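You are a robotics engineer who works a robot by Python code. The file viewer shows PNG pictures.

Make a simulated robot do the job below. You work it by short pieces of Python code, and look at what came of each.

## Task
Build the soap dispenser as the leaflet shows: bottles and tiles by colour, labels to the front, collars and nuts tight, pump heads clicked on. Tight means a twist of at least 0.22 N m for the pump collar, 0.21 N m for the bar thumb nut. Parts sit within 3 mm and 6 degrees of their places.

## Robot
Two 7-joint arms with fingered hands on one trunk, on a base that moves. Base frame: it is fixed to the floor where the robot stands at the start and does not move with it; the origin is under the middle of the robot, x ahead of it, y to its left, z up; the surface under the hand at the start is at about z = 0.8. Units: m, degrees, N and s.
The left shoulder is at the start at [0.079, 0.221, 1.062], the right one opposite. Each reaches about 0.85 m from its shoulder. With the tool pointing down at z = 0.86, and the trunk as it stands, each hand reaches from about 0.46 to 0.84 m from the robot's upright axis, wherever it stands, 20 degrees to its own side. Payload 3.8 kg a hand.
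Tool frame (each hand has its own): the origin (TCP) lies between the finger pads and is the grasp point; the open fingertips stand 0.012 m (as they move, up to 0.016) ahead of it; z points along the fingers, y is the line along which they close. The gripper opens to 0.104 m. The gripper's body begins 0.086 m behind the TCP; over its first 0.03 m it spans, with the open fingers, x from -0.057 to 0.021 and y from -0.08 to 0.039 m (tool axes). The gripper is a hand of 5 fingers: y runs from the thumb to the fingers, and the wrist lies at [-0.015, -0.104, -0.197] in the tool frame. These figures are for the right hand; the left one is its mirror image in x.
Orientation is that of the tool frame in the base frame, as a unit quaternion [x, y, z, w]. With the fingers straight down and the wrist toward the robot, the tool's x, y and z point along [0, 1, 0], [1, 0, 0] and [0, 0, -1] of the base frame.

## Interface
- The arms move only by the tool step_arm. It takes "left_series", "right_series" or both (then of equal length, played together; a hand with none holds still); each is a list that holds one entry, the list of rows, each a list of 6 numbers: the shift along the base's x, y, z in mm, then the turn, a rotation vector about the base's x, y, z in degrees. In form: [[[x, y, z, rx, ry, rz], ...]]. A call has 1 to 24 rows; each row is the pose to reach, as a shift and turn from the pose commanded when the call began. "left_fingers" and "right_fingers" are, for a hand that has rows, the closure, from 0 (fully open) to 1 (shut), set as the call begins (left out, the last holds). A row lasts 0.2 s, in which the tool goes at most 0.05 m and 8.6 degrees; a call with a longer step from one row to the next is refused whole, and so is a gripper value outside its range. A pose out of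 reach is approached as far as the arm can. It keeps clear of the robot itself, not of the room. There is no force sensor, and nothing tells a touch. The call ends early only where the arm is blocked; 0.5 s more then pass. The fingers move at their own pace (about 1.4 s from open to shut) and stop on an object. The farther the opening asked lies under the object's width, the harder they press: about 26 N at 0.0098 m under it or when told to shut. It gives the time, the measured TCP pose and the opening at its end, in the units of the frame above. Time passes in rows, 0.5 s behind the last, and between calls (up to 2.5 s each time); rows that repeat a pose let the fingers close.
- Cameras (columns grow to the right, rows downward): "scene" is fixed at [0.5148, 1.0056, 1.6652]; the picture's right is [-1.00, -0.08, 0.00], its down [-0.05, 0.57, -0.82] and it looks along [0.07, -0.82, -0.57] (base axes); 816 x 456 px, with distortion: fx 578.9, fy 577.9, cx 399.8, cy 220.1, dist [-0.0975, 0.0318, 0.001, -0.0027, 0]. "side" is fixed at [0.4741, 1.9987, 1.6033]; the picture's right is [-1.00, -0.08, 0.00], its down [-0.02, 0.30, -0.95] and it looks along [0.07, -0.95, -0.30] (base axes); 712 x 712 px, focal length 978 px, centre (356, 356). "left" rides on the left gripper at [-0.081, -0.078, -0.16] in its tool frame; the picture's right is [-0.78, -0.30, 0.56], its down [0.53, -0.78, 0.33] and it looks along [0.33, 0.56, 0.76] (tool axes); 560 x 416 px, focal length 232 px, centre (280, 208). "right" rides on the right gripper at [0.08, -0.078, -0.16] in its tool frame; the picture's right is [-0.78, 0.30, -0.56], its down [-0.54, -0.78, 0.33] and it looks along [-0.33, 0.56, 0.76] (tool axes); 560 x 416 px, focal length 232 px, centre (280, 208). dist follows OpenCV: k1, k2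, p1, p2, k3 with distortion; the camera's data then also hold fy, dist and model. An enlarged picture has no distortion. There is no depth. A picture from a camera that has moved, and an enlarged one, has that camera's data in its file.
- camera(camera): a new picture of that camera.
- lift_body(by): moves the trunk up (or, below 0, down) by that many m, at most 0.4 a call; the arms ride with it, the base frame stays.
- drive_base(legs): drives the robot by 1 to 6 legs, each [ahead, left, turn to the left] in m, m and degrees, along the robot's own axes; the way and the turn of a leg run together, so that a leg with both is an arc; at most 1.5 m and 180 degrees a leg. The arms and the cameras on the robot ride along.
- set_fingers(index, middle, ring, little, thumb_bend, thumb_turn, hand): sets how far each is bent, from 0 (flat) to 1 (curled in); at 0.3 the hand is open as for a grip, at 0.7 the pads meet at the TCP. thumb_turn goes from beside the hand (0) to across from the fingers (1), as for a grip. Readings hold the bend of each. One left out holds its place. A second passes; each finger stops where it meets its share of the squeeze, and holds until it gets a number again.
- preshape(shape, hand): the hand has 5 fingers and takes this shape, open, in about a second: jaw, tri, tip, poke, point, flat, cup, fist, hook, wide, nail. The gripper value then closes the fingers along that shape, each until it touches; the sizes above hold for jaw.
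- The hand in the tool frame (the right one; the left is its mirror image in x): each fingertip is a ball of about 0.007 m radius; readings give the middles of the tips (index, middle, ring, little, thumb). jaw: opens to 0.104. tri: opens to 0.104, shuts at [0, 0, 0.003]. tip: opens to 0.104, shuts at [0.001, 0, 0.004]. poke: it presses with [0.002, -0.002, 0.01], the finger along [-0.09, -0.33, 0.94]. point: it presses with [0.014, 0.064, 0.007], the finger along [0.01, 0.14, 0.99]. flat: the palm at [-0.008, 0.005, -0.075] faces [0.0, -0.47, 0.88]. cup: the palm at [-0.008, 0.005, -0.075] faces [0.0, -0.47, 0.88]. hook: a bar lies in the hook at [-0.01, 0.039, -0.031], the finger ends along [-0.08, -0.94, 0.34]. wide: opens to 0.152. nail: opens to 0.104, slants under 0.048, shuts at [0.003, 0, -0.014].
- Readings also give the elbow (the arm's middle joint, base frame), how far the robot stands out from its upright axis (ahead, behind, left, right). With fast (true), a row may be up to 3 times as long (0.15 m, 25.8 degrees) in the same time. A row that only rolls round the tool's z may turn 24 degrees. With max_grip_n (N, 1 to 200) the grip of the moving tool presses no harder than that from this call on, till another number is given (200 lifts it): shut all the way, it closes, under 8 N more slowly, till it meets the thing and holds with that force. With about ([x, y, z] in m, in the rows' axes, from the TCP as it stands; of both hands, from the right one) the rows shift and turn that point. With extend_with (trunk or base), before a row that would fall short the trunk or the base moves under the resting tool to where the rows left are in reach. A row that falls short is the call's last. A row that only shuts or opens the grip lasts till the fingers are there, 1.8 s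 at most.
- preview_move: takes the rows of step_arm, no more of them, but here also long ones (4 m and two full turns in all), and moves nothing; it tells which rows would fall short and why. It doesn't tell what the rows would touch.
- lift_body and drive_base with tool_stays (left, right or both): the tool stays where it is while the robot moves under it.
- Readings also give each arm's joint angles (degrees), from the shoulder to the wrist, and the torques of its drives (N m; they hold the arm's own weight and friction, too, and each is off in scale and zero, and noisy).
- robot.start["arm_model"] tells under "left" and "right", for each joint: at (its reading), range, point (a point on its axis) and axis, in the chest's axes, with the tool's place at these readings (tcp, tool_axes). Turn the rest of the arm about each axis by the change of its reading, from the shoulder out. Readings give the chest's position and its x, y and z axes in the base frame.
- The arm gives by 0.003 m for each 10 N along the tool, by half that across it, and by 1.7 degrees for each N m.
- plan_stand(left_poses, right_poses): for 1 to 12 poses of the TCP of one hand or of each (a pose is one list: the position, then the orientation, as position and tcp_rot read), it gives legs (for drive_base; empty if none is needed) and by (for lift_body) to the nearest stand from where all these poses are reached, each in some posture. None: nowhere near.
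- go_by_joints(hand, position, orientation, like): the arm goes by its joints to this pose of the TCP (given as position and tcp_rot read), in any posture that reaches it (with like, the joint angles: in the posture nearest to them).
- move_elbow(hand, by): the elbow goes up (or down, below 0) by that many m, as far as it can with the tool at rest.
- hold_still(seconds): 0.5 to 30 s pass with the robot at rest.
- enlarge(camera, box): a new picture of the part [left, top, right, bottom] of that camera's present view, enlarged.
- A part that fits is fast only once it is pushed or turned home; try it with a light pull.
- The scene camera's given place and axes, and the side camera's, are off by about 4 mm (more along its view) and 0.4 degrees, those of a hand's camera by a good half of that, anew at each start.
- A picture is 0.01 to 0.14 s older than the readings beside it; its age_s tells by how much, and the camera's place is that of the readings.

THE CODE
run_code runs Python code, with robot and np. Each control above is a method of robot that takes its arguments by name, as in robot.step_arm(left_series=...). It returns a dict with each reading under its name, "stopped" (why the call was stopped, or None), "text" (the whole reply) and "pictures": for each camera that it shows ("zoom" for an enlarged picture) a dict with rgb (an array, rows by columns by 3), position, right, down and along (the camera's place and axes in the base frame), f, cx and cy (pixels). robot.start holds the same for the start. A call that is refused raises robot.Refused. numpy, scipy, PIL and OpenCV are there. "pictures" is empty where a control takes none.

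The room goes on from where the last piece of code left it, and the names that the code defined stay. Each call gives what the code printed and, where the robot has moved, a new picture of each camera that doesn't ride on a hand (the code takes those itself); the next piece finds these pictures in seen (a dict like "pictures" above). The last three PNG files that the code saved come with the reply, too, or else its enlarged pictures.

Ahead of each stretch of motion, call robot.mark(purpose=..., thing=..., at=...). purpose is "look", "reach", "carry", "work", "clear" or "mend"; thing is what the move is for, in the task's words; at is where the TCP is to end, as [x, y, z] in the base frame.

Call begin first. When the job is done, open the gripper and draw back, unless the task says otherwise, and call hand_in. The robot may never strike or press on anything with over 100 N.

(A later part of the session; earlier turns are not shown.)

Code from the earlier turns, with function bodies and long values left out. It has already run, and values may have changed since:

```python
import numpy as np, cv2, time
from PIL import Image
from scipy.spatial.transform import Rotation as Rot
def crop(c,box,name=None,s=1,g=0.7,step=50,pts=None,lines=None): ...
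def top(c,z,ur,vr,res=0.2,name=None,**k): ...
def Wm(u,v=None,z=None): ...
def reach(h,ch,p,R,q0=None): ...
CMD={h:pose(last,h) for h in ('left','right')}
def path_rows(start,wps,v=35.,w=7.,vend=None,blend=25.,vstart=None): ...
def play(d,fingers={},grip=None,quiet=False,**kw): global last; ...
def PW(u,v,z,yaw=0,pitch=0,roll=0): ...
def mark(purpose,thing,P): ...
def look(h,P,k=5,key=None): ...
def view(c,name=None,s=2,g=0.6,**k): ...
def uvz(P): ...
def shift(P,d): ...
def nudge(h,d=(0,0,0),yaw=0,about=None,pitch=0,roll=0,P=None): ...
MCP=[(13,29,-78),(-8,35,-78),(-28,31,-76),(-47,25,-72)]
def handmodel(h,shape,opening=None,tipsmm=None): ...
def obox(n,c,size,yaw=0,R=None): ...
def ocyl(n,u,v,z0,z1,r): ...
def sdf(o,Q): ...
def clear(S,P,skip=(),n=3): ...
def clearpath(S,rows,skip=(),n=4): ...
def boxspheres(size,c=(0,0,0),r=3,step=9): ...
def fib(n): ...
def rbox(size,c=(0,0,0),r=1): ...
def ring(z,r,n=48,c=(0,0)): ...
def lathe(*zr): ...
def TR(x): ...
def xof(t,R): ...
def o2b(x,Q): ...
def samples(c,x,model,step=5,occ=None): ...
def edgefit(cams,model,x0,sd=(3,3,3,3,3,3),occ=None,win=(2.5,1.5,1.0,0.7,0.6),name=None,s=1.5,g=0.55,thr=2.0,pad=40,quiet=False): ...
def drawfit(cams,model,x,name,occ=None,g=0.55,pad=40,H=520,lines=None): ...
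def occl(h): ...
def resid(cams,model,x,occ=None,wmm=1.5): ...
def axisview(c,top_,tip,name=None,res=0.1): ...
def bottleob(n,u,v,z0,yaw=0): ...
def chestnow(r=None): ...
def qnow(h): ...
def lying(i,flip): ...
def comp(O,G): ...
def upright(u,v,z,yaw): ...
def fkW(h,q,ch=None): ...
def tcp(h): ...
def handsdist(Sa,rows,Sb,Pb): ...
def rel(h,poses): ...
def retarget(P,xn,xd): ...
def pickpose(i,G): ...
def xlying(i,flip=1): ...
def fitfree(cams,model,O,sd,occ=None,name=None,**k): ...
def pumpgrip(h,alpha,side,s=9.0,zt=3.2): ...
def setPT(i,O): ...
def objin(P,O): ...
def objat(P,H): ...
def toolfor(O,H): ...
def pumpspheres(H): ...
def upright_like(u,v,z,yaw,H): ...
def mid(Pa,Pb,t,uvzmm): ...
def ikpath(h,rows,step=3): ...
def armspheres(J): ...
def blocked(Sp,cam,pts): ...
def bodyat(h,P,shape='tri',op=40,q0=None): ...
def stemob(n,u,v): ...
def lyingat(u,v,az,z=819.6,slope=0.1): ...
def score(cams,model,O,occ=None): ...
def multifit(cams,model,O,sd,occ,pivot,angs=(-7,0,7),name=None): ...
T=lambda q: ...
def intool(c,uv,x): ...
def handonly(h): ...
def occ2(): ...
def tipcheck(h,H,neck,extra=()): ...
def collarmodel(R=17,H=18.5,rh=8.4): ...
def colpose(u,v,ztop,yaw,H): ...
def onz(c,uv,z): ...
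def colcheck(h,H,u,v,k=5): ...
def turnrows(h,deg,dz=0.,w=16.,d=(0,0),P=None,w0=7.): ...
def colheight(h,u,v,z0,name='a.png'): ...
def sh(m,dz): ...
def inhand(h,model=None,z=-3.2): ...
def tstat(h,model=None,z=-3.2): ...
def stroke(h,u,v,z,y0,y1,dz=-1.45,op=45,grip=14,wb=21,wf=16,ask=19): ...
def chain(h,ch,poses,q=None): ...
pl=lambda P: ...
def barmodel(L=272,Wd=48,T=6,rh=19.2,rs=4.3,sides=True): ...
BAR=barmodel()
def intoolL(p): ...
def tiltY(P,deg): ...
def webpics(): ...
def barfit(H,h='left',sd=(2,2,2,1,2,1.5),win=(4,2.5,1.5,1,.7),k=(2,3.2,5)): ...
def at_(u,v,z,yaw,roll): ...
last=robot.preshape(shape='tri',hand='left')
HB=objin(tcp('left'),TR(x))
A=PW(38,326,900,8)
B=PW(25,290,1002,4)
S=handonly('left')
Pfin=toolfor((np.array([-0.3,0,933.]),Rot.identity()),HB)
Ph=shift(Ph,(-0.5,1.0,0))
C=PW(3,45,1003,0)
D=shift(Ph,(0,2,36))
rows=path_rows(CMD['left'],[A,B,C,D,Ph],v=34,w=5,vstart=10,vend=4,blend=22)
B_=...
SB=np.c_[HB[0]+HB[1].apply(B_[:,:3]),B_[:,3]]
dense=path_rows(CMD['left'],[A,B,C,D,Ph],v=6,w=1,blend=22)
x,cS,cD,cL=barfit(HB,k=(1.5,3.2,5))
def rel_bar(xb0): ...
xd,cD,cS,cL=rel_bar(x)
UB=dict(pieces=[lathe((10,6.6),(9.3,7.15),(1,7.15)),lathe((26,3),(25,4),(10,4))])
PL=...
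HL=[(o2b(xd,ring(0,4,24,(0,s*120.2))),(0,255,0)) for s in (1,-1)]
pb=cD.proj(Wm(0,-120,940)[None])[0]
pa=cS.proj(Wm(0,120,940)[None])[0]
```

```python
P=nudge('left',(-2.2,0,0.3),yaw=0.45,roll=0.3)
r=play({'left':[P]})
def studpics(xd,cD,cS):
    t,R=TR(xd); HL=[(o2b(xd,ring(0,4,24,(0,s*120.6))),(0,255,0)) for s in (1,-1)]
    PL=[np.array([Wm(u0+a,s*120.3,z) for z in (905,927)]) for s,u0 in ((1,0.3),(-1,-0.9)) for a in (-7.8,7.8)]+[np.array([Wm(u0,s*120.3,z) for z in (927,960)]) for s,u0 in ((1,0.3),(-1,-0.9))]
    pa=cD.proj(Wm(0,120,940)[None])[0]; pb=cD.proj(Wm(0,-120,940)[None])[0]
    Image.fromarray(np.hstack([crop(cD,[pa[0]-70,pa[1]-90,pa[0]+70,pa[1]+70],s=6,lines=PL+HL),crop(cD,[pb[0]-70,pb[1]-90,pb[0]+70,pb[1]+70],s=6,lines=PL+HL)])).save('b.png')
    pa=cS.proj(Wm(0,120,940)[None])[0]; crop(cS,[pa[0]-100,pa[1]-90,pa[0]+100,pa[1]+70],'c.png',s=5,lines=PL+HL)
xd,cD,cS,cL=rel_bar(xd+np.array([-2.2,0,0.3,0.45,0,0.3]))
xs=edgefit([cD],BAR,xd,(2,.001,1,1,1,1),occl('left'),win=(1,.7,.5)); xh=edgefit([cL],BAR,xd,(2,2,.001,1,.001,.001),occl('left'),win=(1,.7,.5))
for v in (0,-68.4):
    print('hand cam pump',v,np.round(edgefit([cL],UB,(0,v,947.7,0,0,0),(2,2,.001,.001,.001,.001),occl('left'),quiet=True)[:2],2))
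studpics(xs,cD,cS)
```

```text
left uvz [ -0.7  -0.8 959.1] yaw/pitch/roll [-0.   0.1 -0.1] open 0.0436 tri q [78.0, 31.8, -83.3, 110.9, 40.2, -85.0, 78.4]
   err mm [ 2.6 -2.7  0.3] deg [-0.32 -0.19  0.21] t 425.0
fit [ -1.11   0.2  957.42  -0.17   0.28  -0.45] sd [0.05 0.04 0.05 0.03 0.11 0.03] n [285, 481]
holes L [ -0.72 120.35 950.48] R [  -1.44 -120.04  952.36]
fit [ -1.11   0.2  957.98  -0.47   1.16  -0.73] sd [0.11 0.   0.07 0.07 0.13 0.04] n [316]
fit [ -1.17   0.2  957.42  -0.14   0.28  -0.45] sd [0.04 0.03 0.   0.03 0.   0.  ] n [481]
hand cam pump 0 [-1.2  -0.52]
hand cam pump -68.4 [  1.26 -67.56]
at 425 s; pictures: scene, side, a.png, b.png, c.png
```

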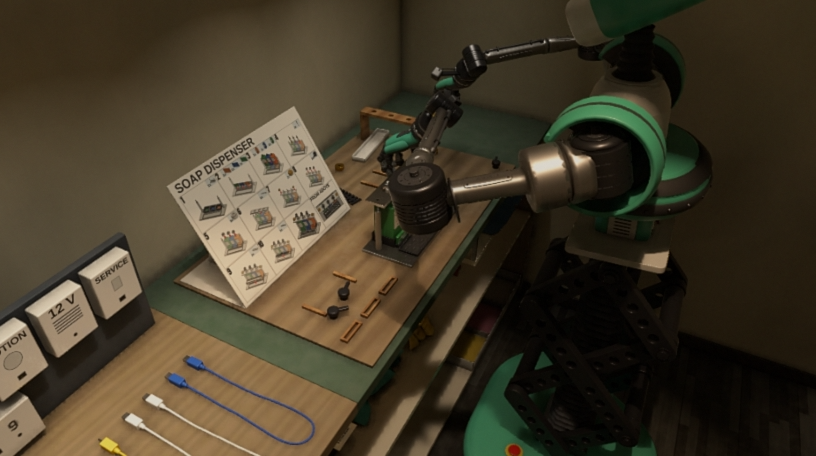

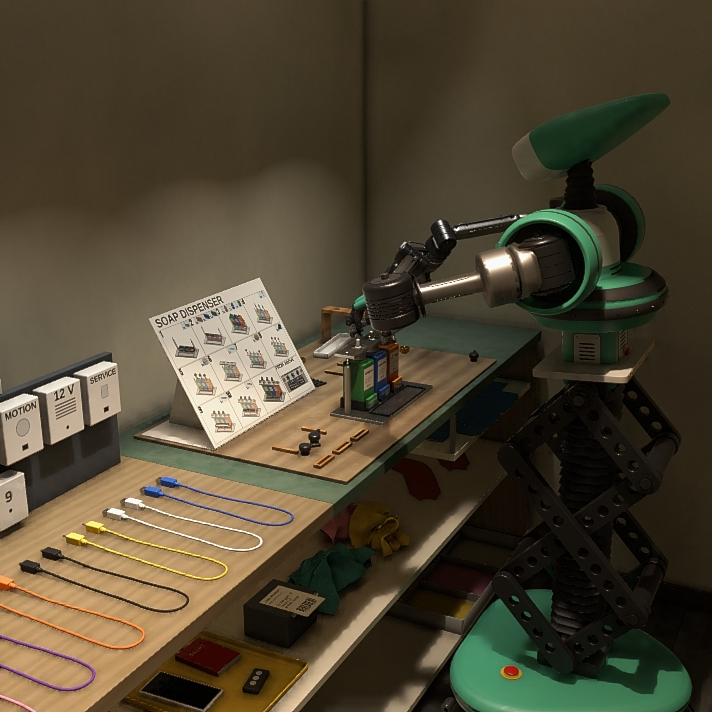

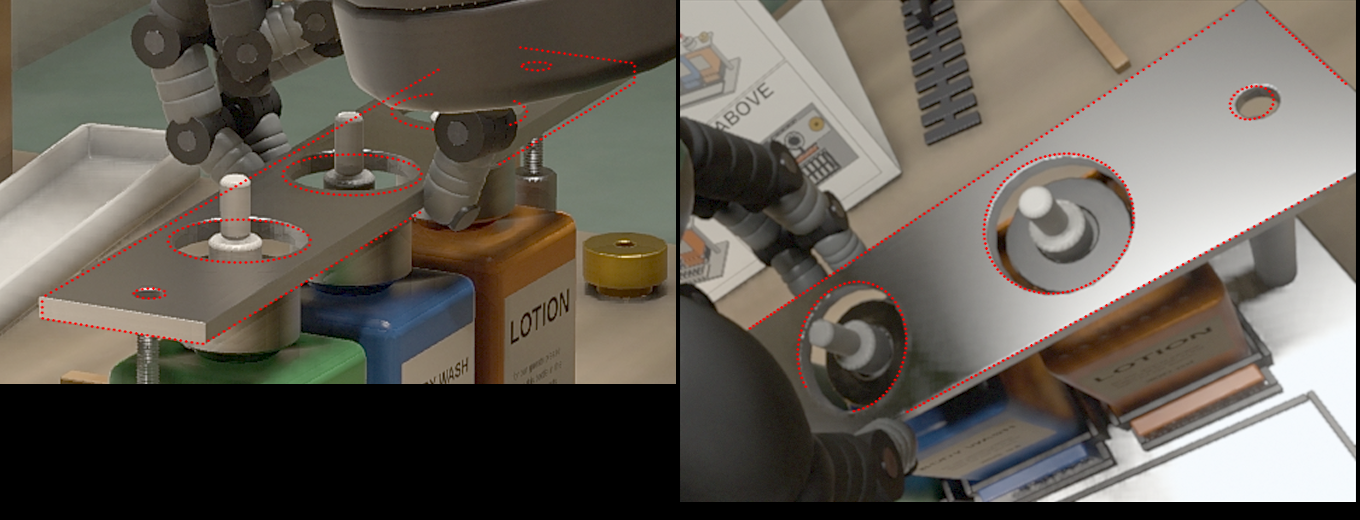

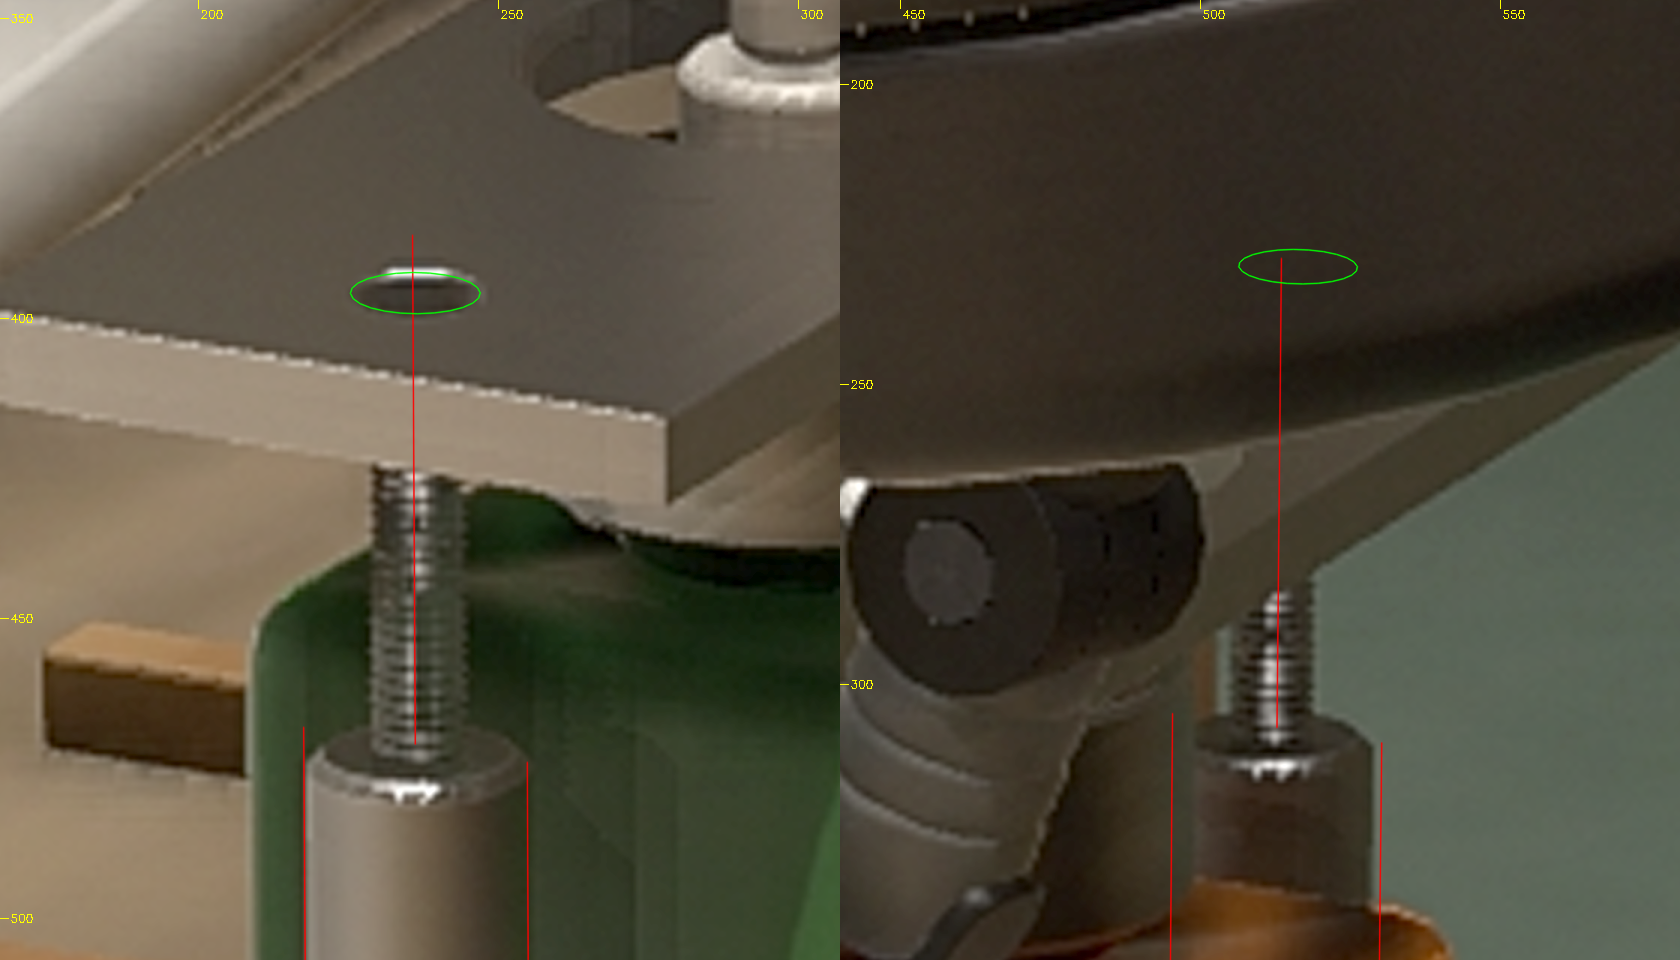

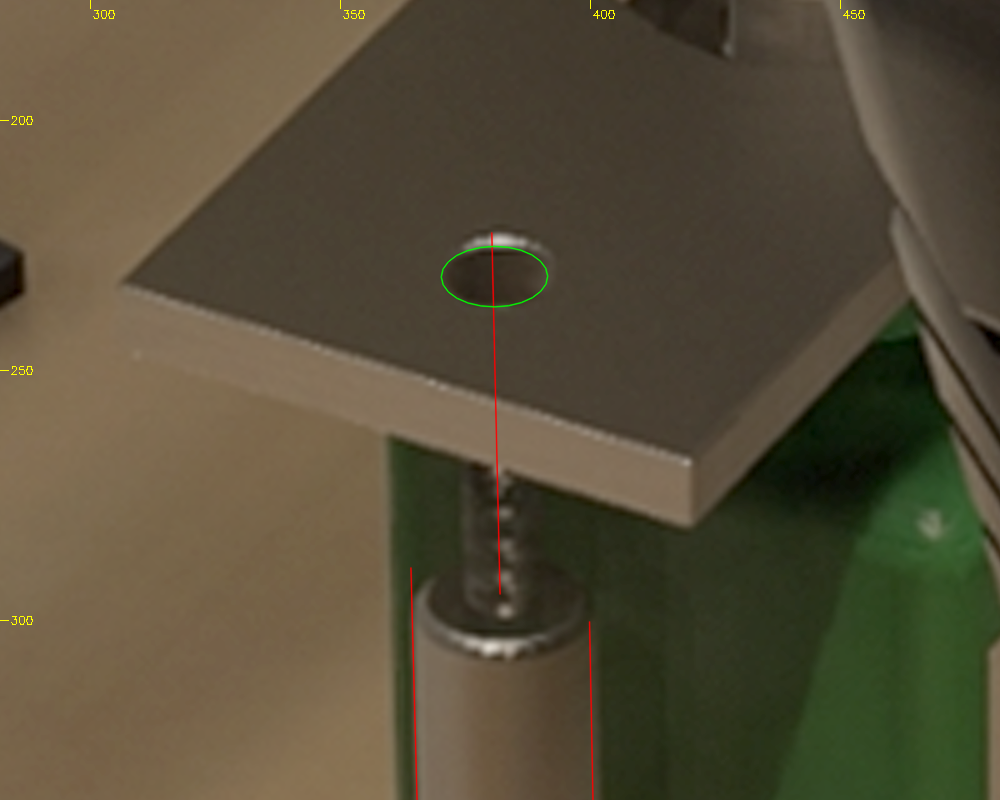

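```python
P=nudge('left',(0.9,-0.2,-1.5),yaw=0.25)
r=play({'left':[P,shift(P,(0,0,-1.8)),shift(P,(0,0,-3.5)),shift(P,(0,0,-5))]})
print(last['left_fingertips'],last['left_joint torques'])
xd,cD,cS,cL=rel_bar(xd+np.array([0.9,0,-6.5,0.25,0,0]))
xs=edgefit([cD],BAR,xd,(2,.001,1,1,1,1),occl('left'),win=(1,.7,.5)); studpics(xs,cD,cS)
```

```text
left uvz [ -2.7   1.  951.7] yaw/pitch/roll [-0.   0.1 -0.1] open 0.0436 tri q [77.3, 31.9, -83.7, 110.8, 39.4, -84.4, 78.6]
   err mm [-0.2 -0.7 -0.6] deg [-0.32 -0.19 -0.04] t 426.1
[[-0.0079, 0.03, 0.0042], [0.0076, 0.0293, 0.0046], [0.0247, -0.0043, -0.065], [0.0366, -0.0047, -0.0704], [-0.0004, -0.03, 0.0038]] [17.42, 1.11, 12.57, 2.95, -0.77, 0.15, 0.01]
fit [ -1.13   1.7  951.74  -0.31   0.34  -0.74] sd [0.04 0.04 0.04 0.03 0.1  0.02] n [407, 469]
holes L [ -0.43 121.81 944.18] R [  -1.75 -118.56  947.29]
fit [ -1.81   1.7  952.33  -0.33   1.31  -0.99] sd [0.08 0.   0.05 0.05 0.09 0.03] n [415]
at 426 s; pictures: scene, side, a.png, b.png, c.png
```

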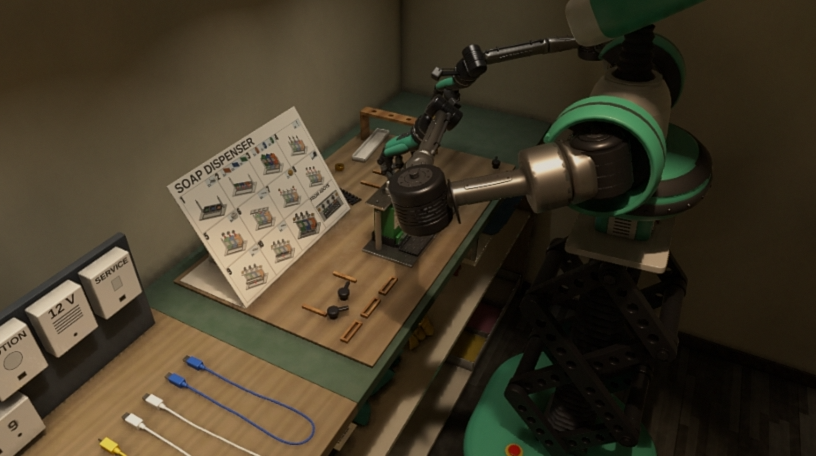

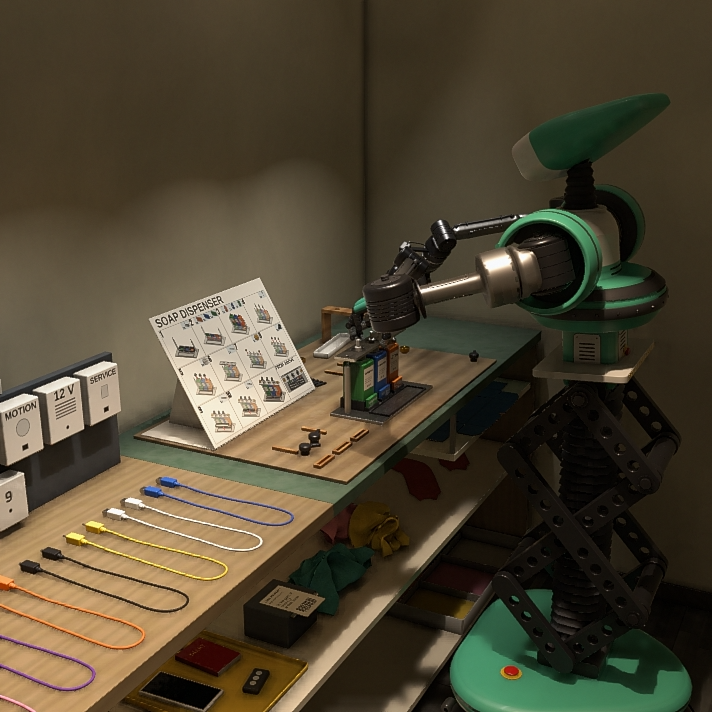

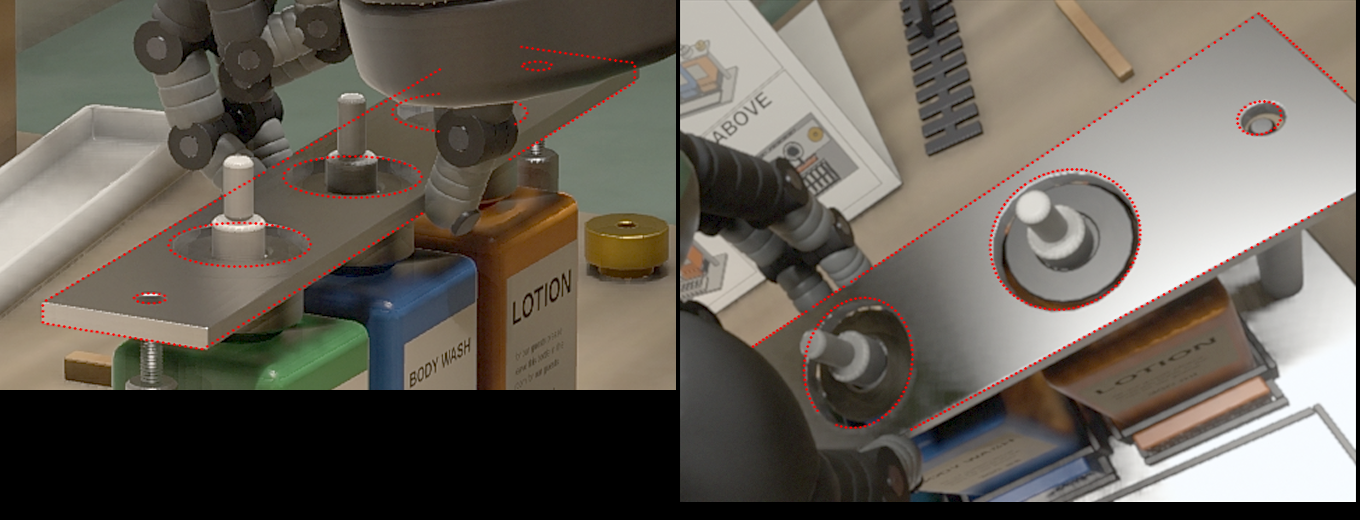

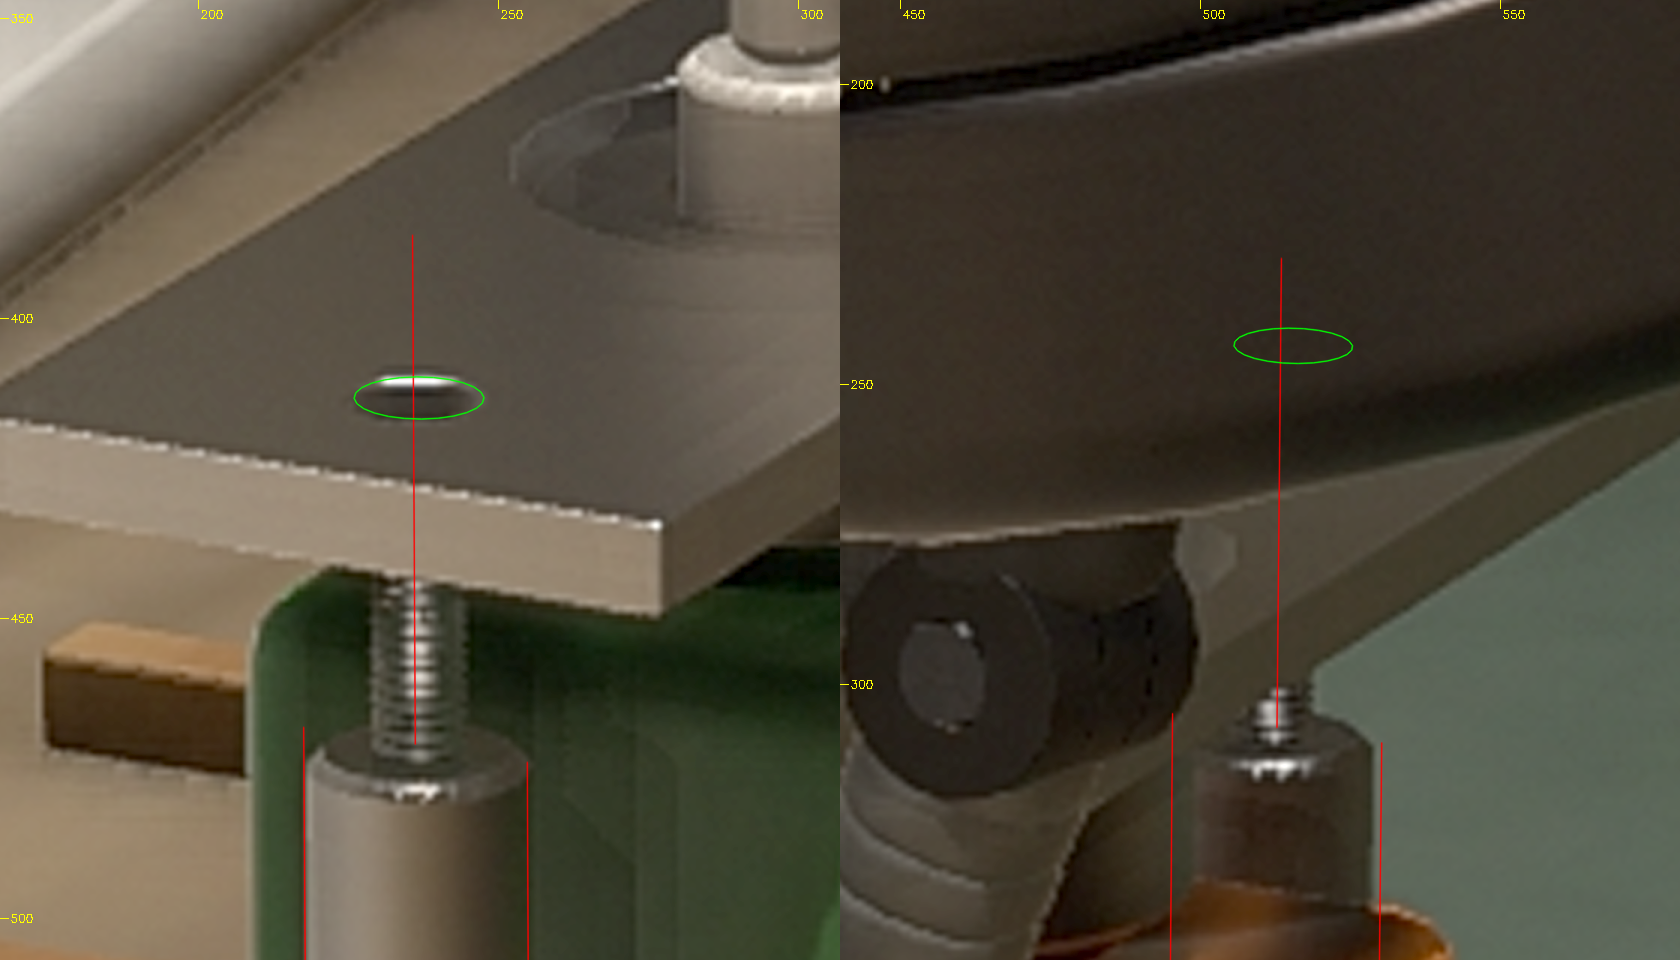

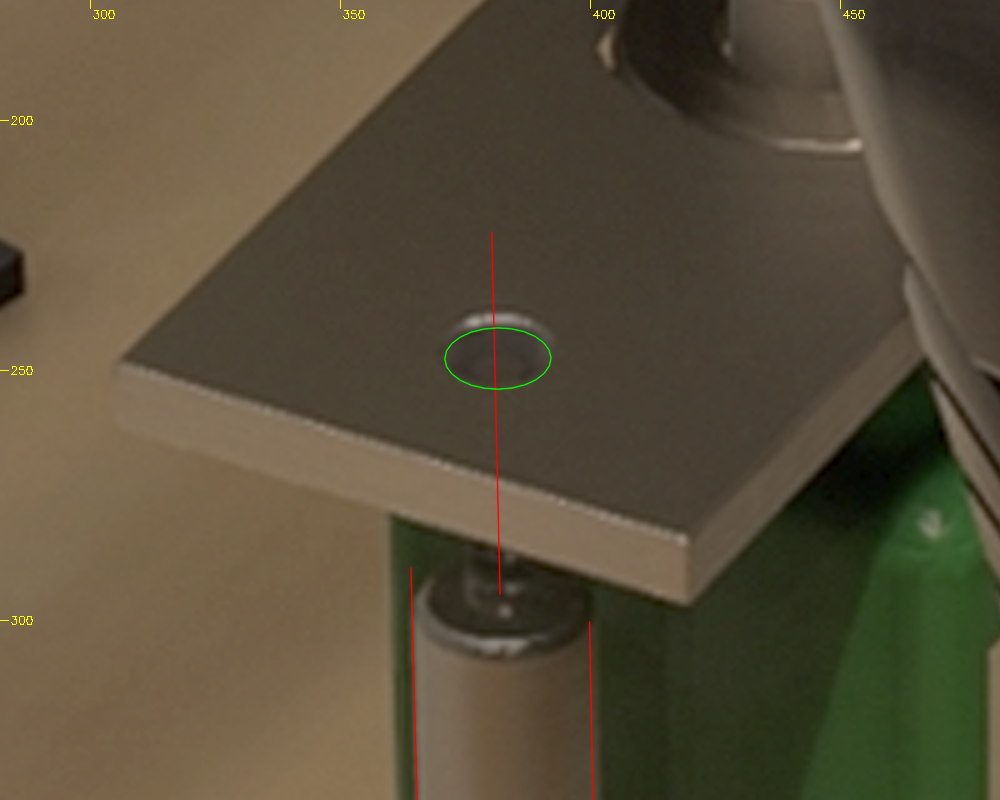

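```python
c=look('left',Wm(-1,-120,950),6)
xh=edgefit([cL],BAR,xd,(2,2,.001,1,.001,.001),occl('left'),win=(1,.7,.5),quiet=True)
im1=top(c,xd[2]+1.5,(-12,12),(-132,-108),0.03,grid=4); im2=top(c,947.3,(-12,12),(-132,-108),0.03,grid=4)
Image.fromarray(np.hstack([im1,im2])).save('a.png')
```

```text
at 426 s; pictures: a.png
```

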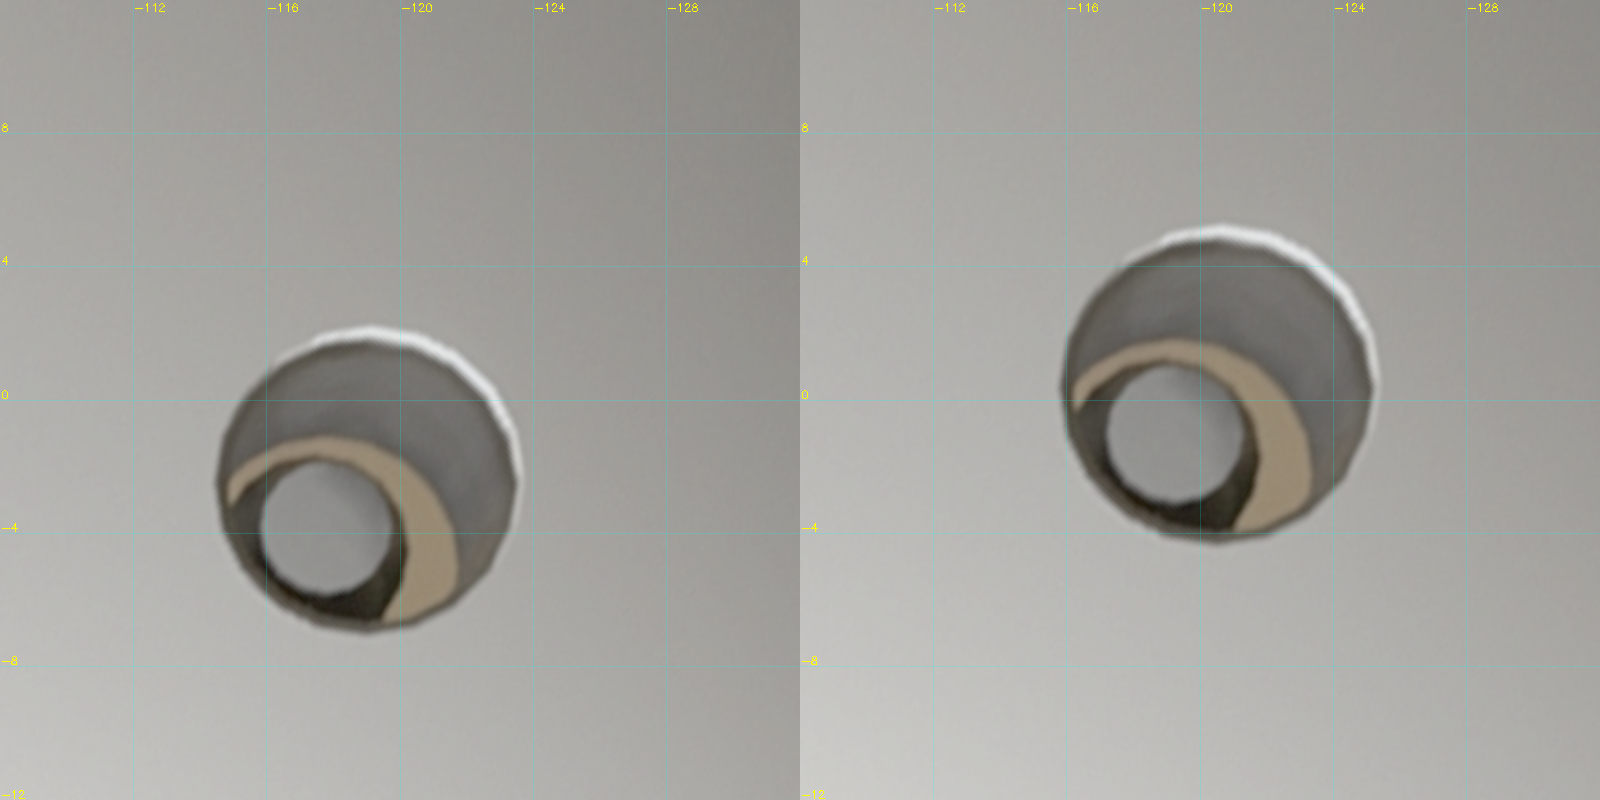

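```python
P=nudge('left',(1.2,-0.3,-1),yaw=0.3,roll=0.5)
r=play({'left':[P]+[shift(P,(0,0,-d)) for d in (2.5,5.5,9,12,14.5,16)]})
print(last['left_fingertips'],last['left_joint torques'])
xd,cD,cS,cL=rel_bar(np.array([-0.5,1,935.2,0,0.3,-0.2]))
xs=edgefit([cD],BAR,xd,(2,.001,1,1,1,1),occl('left'),win=(1,.7,.5)); studpics(xs,cD,cS)
```

```text
left uvz [ -0.7   0.1 935.3] yaw/pitch/roll [ 0.3 -0.2  0.3] open 0.0437 tri q [75.9, 31.2, -84.7, 109.3, 37.7, -83.6, 79.1]
   err mm [ 0.6 -1.3  0. ] deg [-0.47  0.13 -0.02] t 427.7
[[-0.0085, 0.0303, 0.0035], [0.0092, 0.0312, 0.0037], [0.0247, -0.0043, -0.065], [0.0366, -0.0047, -0.0704], [-0.0004, -0.0295, 0.0028]] [17.57, 0.66, 12.61, 2.57, -0.73, 0.2, 0.0]
fit [ -0.49   1.3  935.49   0.14   0.47  -0.44] sd [0.05 0.04 0.04 0.03 0.1  0.02] n [431, 417]
holes L [ -0.74 121.45 928.56] R [  -0.14 -118.94  930.42]
fit [ -0.67   1.3  935.68   0.1    0.9   -0.54] sd [0.07 0.   0.04 0.04 0.1  0.02] n [437]
at 428 s; pictures: scene, side, a.png, b.png, c.png
```

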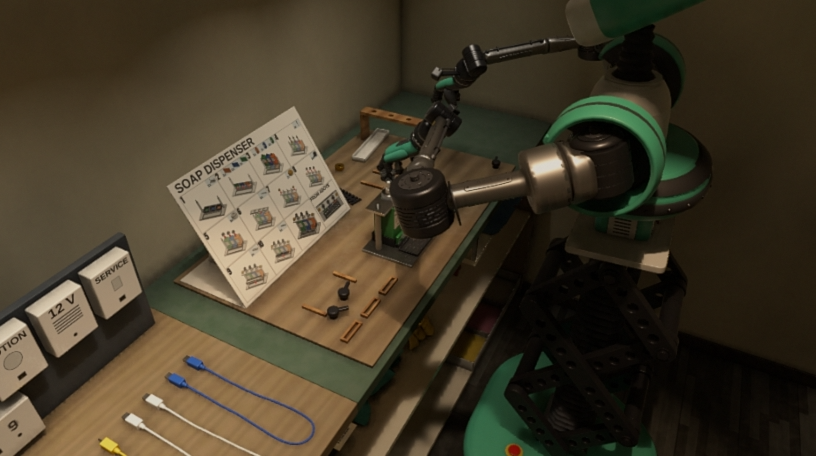

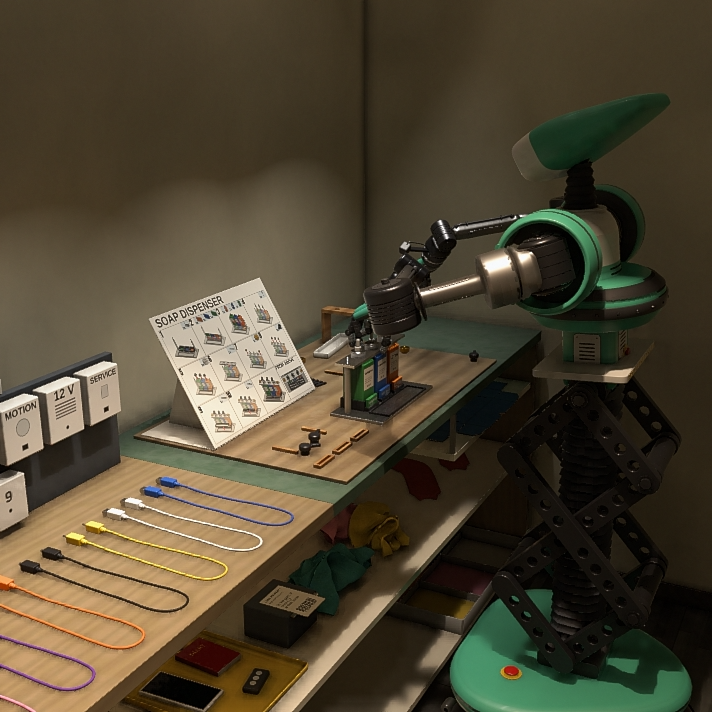

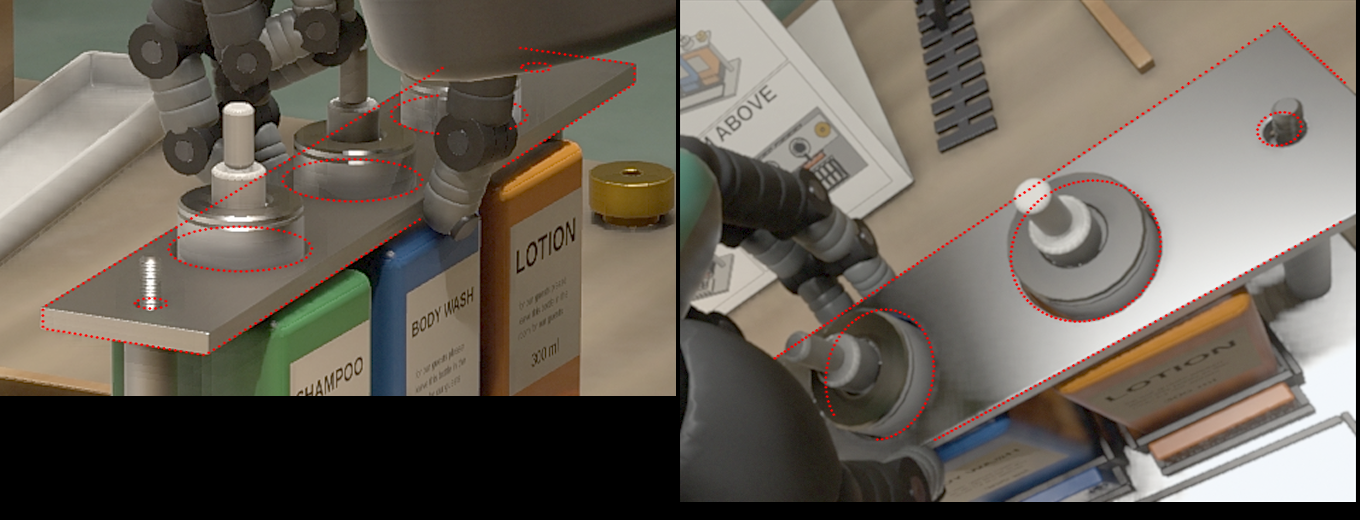

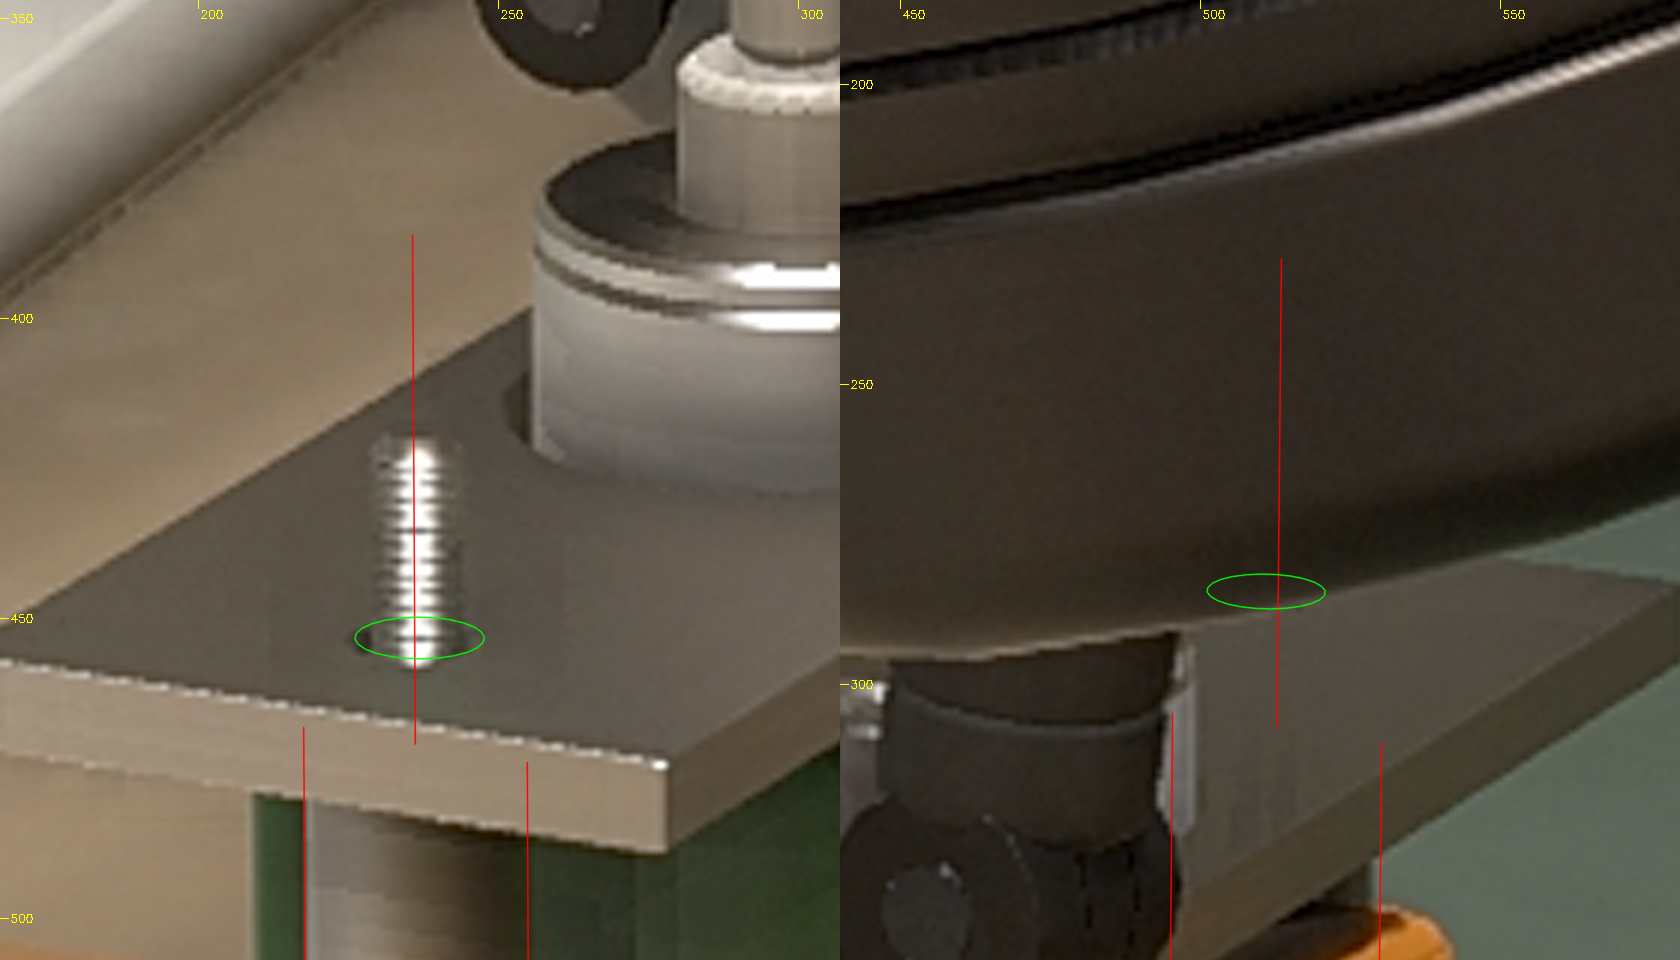

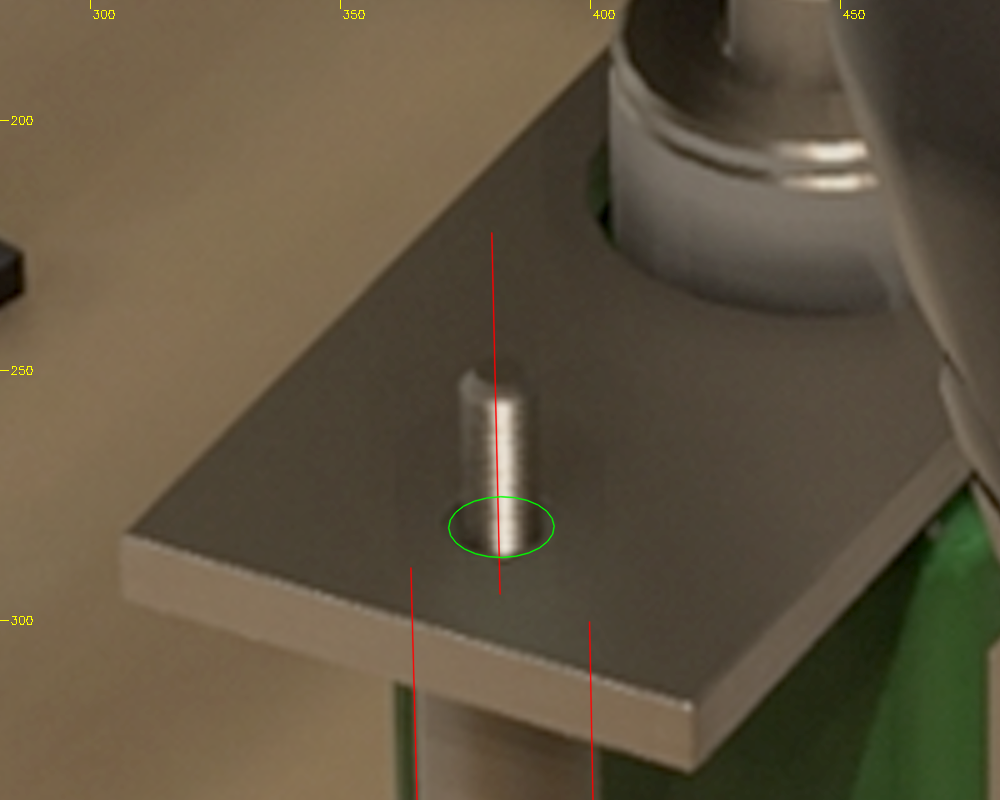

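```python
obox('bar',(-0.4,0,930),(48.5,272,6),0)
for n,v in (('green',68),('blue',-0.8),('orange',-68.6)):
    ocyl('c_'+n,0,v,928.7,947.7,17); ocyl('p_'+n+'a',0,v,940,947,12); ocyl('p_'+n+'b',0,v,947,957.7,7.2); ocyl('p_'+n+'c',0,v,957,973.7,4)
ch=chestnow()
for h in ('right','left'):
  for v in (-120.3,120.3):
    print(h,v); out=[]
    q=qnow(h)
    ys=range(-60,181,15) if h=='right' else range(60,-181,-15)
    for y in ys:
        P=PW(-0.4,v,949,y); q,e,m,J=reach(h,ch,P[0],P[1],q)
        d1=clear(handmodel(h,'tri',25),P,skip=('stud','post','bar'),n=1)[0]; d2=clear(handmodel(h,'tri',36),P,skip=('stud','post','bar'),n=1)[0]
        out.append('%d: m%.0f%s %.0f/%.0f'%(y,m,'!' if e>2e-3 else '',d1[0],d2[0]))
    print('  '+' | '.join(out))
```

```text
right -120.3
  -60: m13 9/7 | -45: m21 14/12 | -30: m26 17/15 | -15: m29 20/19 | 0: m27 17/17 | 15: m27 14/13 | 30: m29 11/11 | 45: m33 6/4 | 60: m38 3/-0 | 75: m45 2/-2 | 90: m46 1/-0 | 105: m37 -1/-4 | 120: m28 3/-0 | 135: m21 6/5 | 150: m15 3/3 | 165: m10 3/3 | 180: m6 11/11
right 120.3
  -60: m0! 4/-0 | -45: m5 6/5 | -30: m12 3/3 | -15: m18 3/3 | 0: m24 11/11 | 15: m29 19/19 | 30: m33 17/15 | 45: m35 15/12 | 60: m36 10/7 | 75: m35 6/3 | 90: m31 5/1 | 105: m26 6/2 | 120: m18 10/7 | 135: m4 15/12 | 150: m6! 17/15 | 165: m7! 20/19 | 180: m4! 17/17
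left -120.3
  60: m6 3/-1 | 45: m14 6/5 | 30: m20 3/3 | 15: m25 3/3 | 0: m31 11/11 | -15: m37 18/18 | -30: m41 17/15 | -45: m43 14/12 | -60: m43 9/7 | -75: m42 6/2 | -90: m38 4/0 | -105: m33 6/2 | -120: m27 9/6 | -135: m18 14/12 | -150: m2! 17/15 | -165: m0! 20/19 | -180: m0! 17/17
left 120.3
  60: m9 10/7 | 45: m19 15/12 | 30: m26 17/15 | 15: m26 20/19 | 0: m25 17/17 | -15: m25 15/14 | -30: m28 12/11 | -45: m33 7/5 | -60: m39 4/0 | -75: m45 3/-1 | -90: m44 2/0 | -105: m35 -1/-3 | -120: m26 4/0 | -135: m20 6/5 | -150: m14 3/3 | -165: m9 3/3 | -180: m6 11/11
at 428 s; pictures: none, as the robot has not moved
```

```python
print(MCP)
for h,v,ys in (('right',-120.3,range(30,166,15)),('right',120.3,range(-30,136,15))):
    print(h,v)
    for y in ys:
        P=PW(-0.4,v,949,y); print(y,clear(handmodel(h,'tri',25),P,skip=('stud','post','bar'),n=2),clear(handmodel(h,'tri',36),P,skip=('stud','post','bar'),n=2))
```

```text
[(13, 29, -78), (-8, 35, -78), (-28, 29, -77), (-47, 22, -73)]
right -120.3
30 [(11.3, 'c_orange', (9, 23, -1)), (12.4, 'b_orange', (9, 18, 5))] [(11.2, 'b_orange', (9, 24, 5)), (11.4, 'c_orange', (9, 28, -1))]
45 [(6.1, 'c_orange', (9, 23, -1)), (11.2, 'p_orangea', (9, 23, -1))] [(4.5, 'c_orange', (9, 28, -1)), (9.5, 'p_orangea', (9, 28, -1))]
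60 [(2.9, 'c_orange', (9, 23, -1)), (6.3, 'p_orangec', (10, 36, -30))] [(-0.3, 'c_orange', (9, 28, -1)), (4.6, 'p_orangea', (9, 28, -1))]
75 [(2.4, 'c_orange', (9, 28, -7)), (3.1, 'p_orangec', (10, 36, -30))] [(-1.5, 'c_orange', (9, 28, -1)), (0.2, 'p_orangec', (9, 37, -24))]
90 [(1.3, 'p_orangec', (-8, 43, -30)), (3.8, 'c_orange', (-8, 28, -7))] [(-0.2, 'p_orangec', (-8, 42, -23)), (0.4, 'c_orange', (-8, 28, -1))]
105 [(-1.0, 'p_orangec', (-8, 43, -30)), (2.3, 'c_orange', (-8, 28, -7))] [(-3.5, 'p_orangec', (-8, 42, -23)), (-2.1, 'c_orange', (-8, 28, -1))]
120 [(3.2, 'c_orange', (-8, 23, -1)), (6.4, 'p_orangec', (-8, 38, -23))] [(-0.4, 'c_orange', (-8, 28, -1)), (4.6, 'p_orangea', (-8, 28, -1))]
135 [(5.6, 'p_orangec', (-26, 25, -33)), (6.6, 'c_orange', (-8, 23, -1))] [(4.9, 'c_orange', (-8, 28, -1)), (5.6, 'p_orangec', (-26, 25, -33))]
150 [(2.8, 'p_orangec', (-42, 18, -35)), (12.0, 'c_orange', (-8, 23, -1))] [(2.8, 'p_orangec', (-42, 18, -35)), (11.4, 'b_orange', (-8, 23, 5))]
165 [(3.2, 'p_orangec', (-42, 18, -35)), (14.4, 'b_orange', (-8, 18, 5))] [(3.2, 'p_orangec', (-42, 18, -35)), (13.5, 'b_orange', (-8, 23, 5))]
right 120.3
-30 [(3.2, 'p_greenc', (-42, 18, -35)), (12.2, 'c_green', (-8, 23, -1))] [(3.2, 'p_greenc', (-42, 18, -35)), (11.6, 'b_green', (-8, 23, 5))]
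-15 [(3.2, 'p_greenc', (-42, 18, -35)), (14.7, 'b_green', (-8, 18, 5))] [(3.2, 'p_greenc', (-42, 18, -35)), (13.9, 'b_green', (-8, 23, 5))]
0 [(10.8, 'p_greenc', (-42, 18, -35)), (17.6, 'b_green', (-8, 18, 5))] [(10.8, 'p_greenc', (-42, 18, -35)), (17.6, 'b_green', (-8, 23, 5))]
15 [(18.8, 'p_greenc', (-39, 5, -45)), (20.3, 'b_green', (0, -18, 5))] [(18.8, 'p_greenc', (-39, 5, -45)), (19.1, 'b_green', (0, -23, 5))]
30 [(17.1, 'b_green', (0, -18, 5)), (20.9, 'c_green', (0, -23, -3))] [(15.2, 'b_green', (0, -23, 5)), (21.0, 'c_green', (0, -27, -3))]
45 [(14.7, 'b_green', (0, -18, 5)), (15.1, 'c_green', (0, -23, -3))] [(12.5, 'b_green', (0, -23, 5)), (13.8, 'c_green', (0, -27, -3))]
60 [(10.0, 'c_green', (0, -23, -3)), (13.1, 'b_green', (0, -18, 5))] [(7.4, 'c_green', (0, -27, -3)), (11.1, 'b_green', (0, -23, 5))]
75 [(6.3, 'c_green', (0, -23, -3)), (10.3, 'p_greenb', (0, -28, -11))] [(2.6, 'c_green', (0, -27, -3)), (7.4, 'p_greenb', (0, -31, -12))]
90 [(5.0, 'c_green', (0, -23, -3)), (8.3, 'p_greenb', (0, -28, -11))] [(0.8, 'c_green', (0, -27, -3)), (4.7, 'p_greenb', (0, -31, -12))]
105 [(6.2, 'c_green', (0, -23, -3)), (10.0, 'p_greenc', (1, -30, -25))] [(2.4, 'c_green', (0, -27, -3)), (7.1, 'p_greenb', (0, -31, -12))]
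120 [(9.7, 'c_green', (0, -23, -3)), (13.1, 'b_green', (0, -18, 5))] [(7.0, 'c_green', (0, -27, -3)), (11.1, 'b_green', (0, -23, 5))]
135 [(14.7, 'b_green', (0, -18, 5)), (14.8, 'c_green', (0, -23, -3))] [(12.5, 'b_green', (0, -23, 5)), (13.4, 'c_green', (0, -27, -3))]
at 428 s; pictures: none, as the robot has not moved
```

```python
P=nudge('left',(0.2,-0.5,-1.7),roll=0.3); r=play({'left':[P]},quiet=True)
Lpark=PW(-18,335,950,15); mark('clear','bar',Lpark)
rows=[P,P]+path_rows(P,[shift(P,(0,0,38)),PW(-5,150,985,3),Lpark],v=40,w=6,vstart=8,blend=18)
S2=handmodel('left','tri',62); print(clearpath(S2,path_rows(shift(P,(0,0,8)),[shift(P,(0,0,38)),PW(-5,150,985,3),Lpark],v=8,w=2,blend=18),skip=('bar',),n=4)); ikpath('left',rows,3)
```

```text
[(10.3, 'b_blue', (8, 37, 5), 0), (13.3, 'c_blue', (-9, 37, 5), 0), (18.3, 'b_blueN', (-9, 37, 5), 0), (18.3, 'p_bluea', (-9, 37, 5), 0)]
ik margin/elbow z 32/1145 31/1175 23/1185 20/1189 23/1198 24/1199 [ 69.  84. -76. 120.  50. -61.  62.]
at 428 s; pictures: scene, side
```

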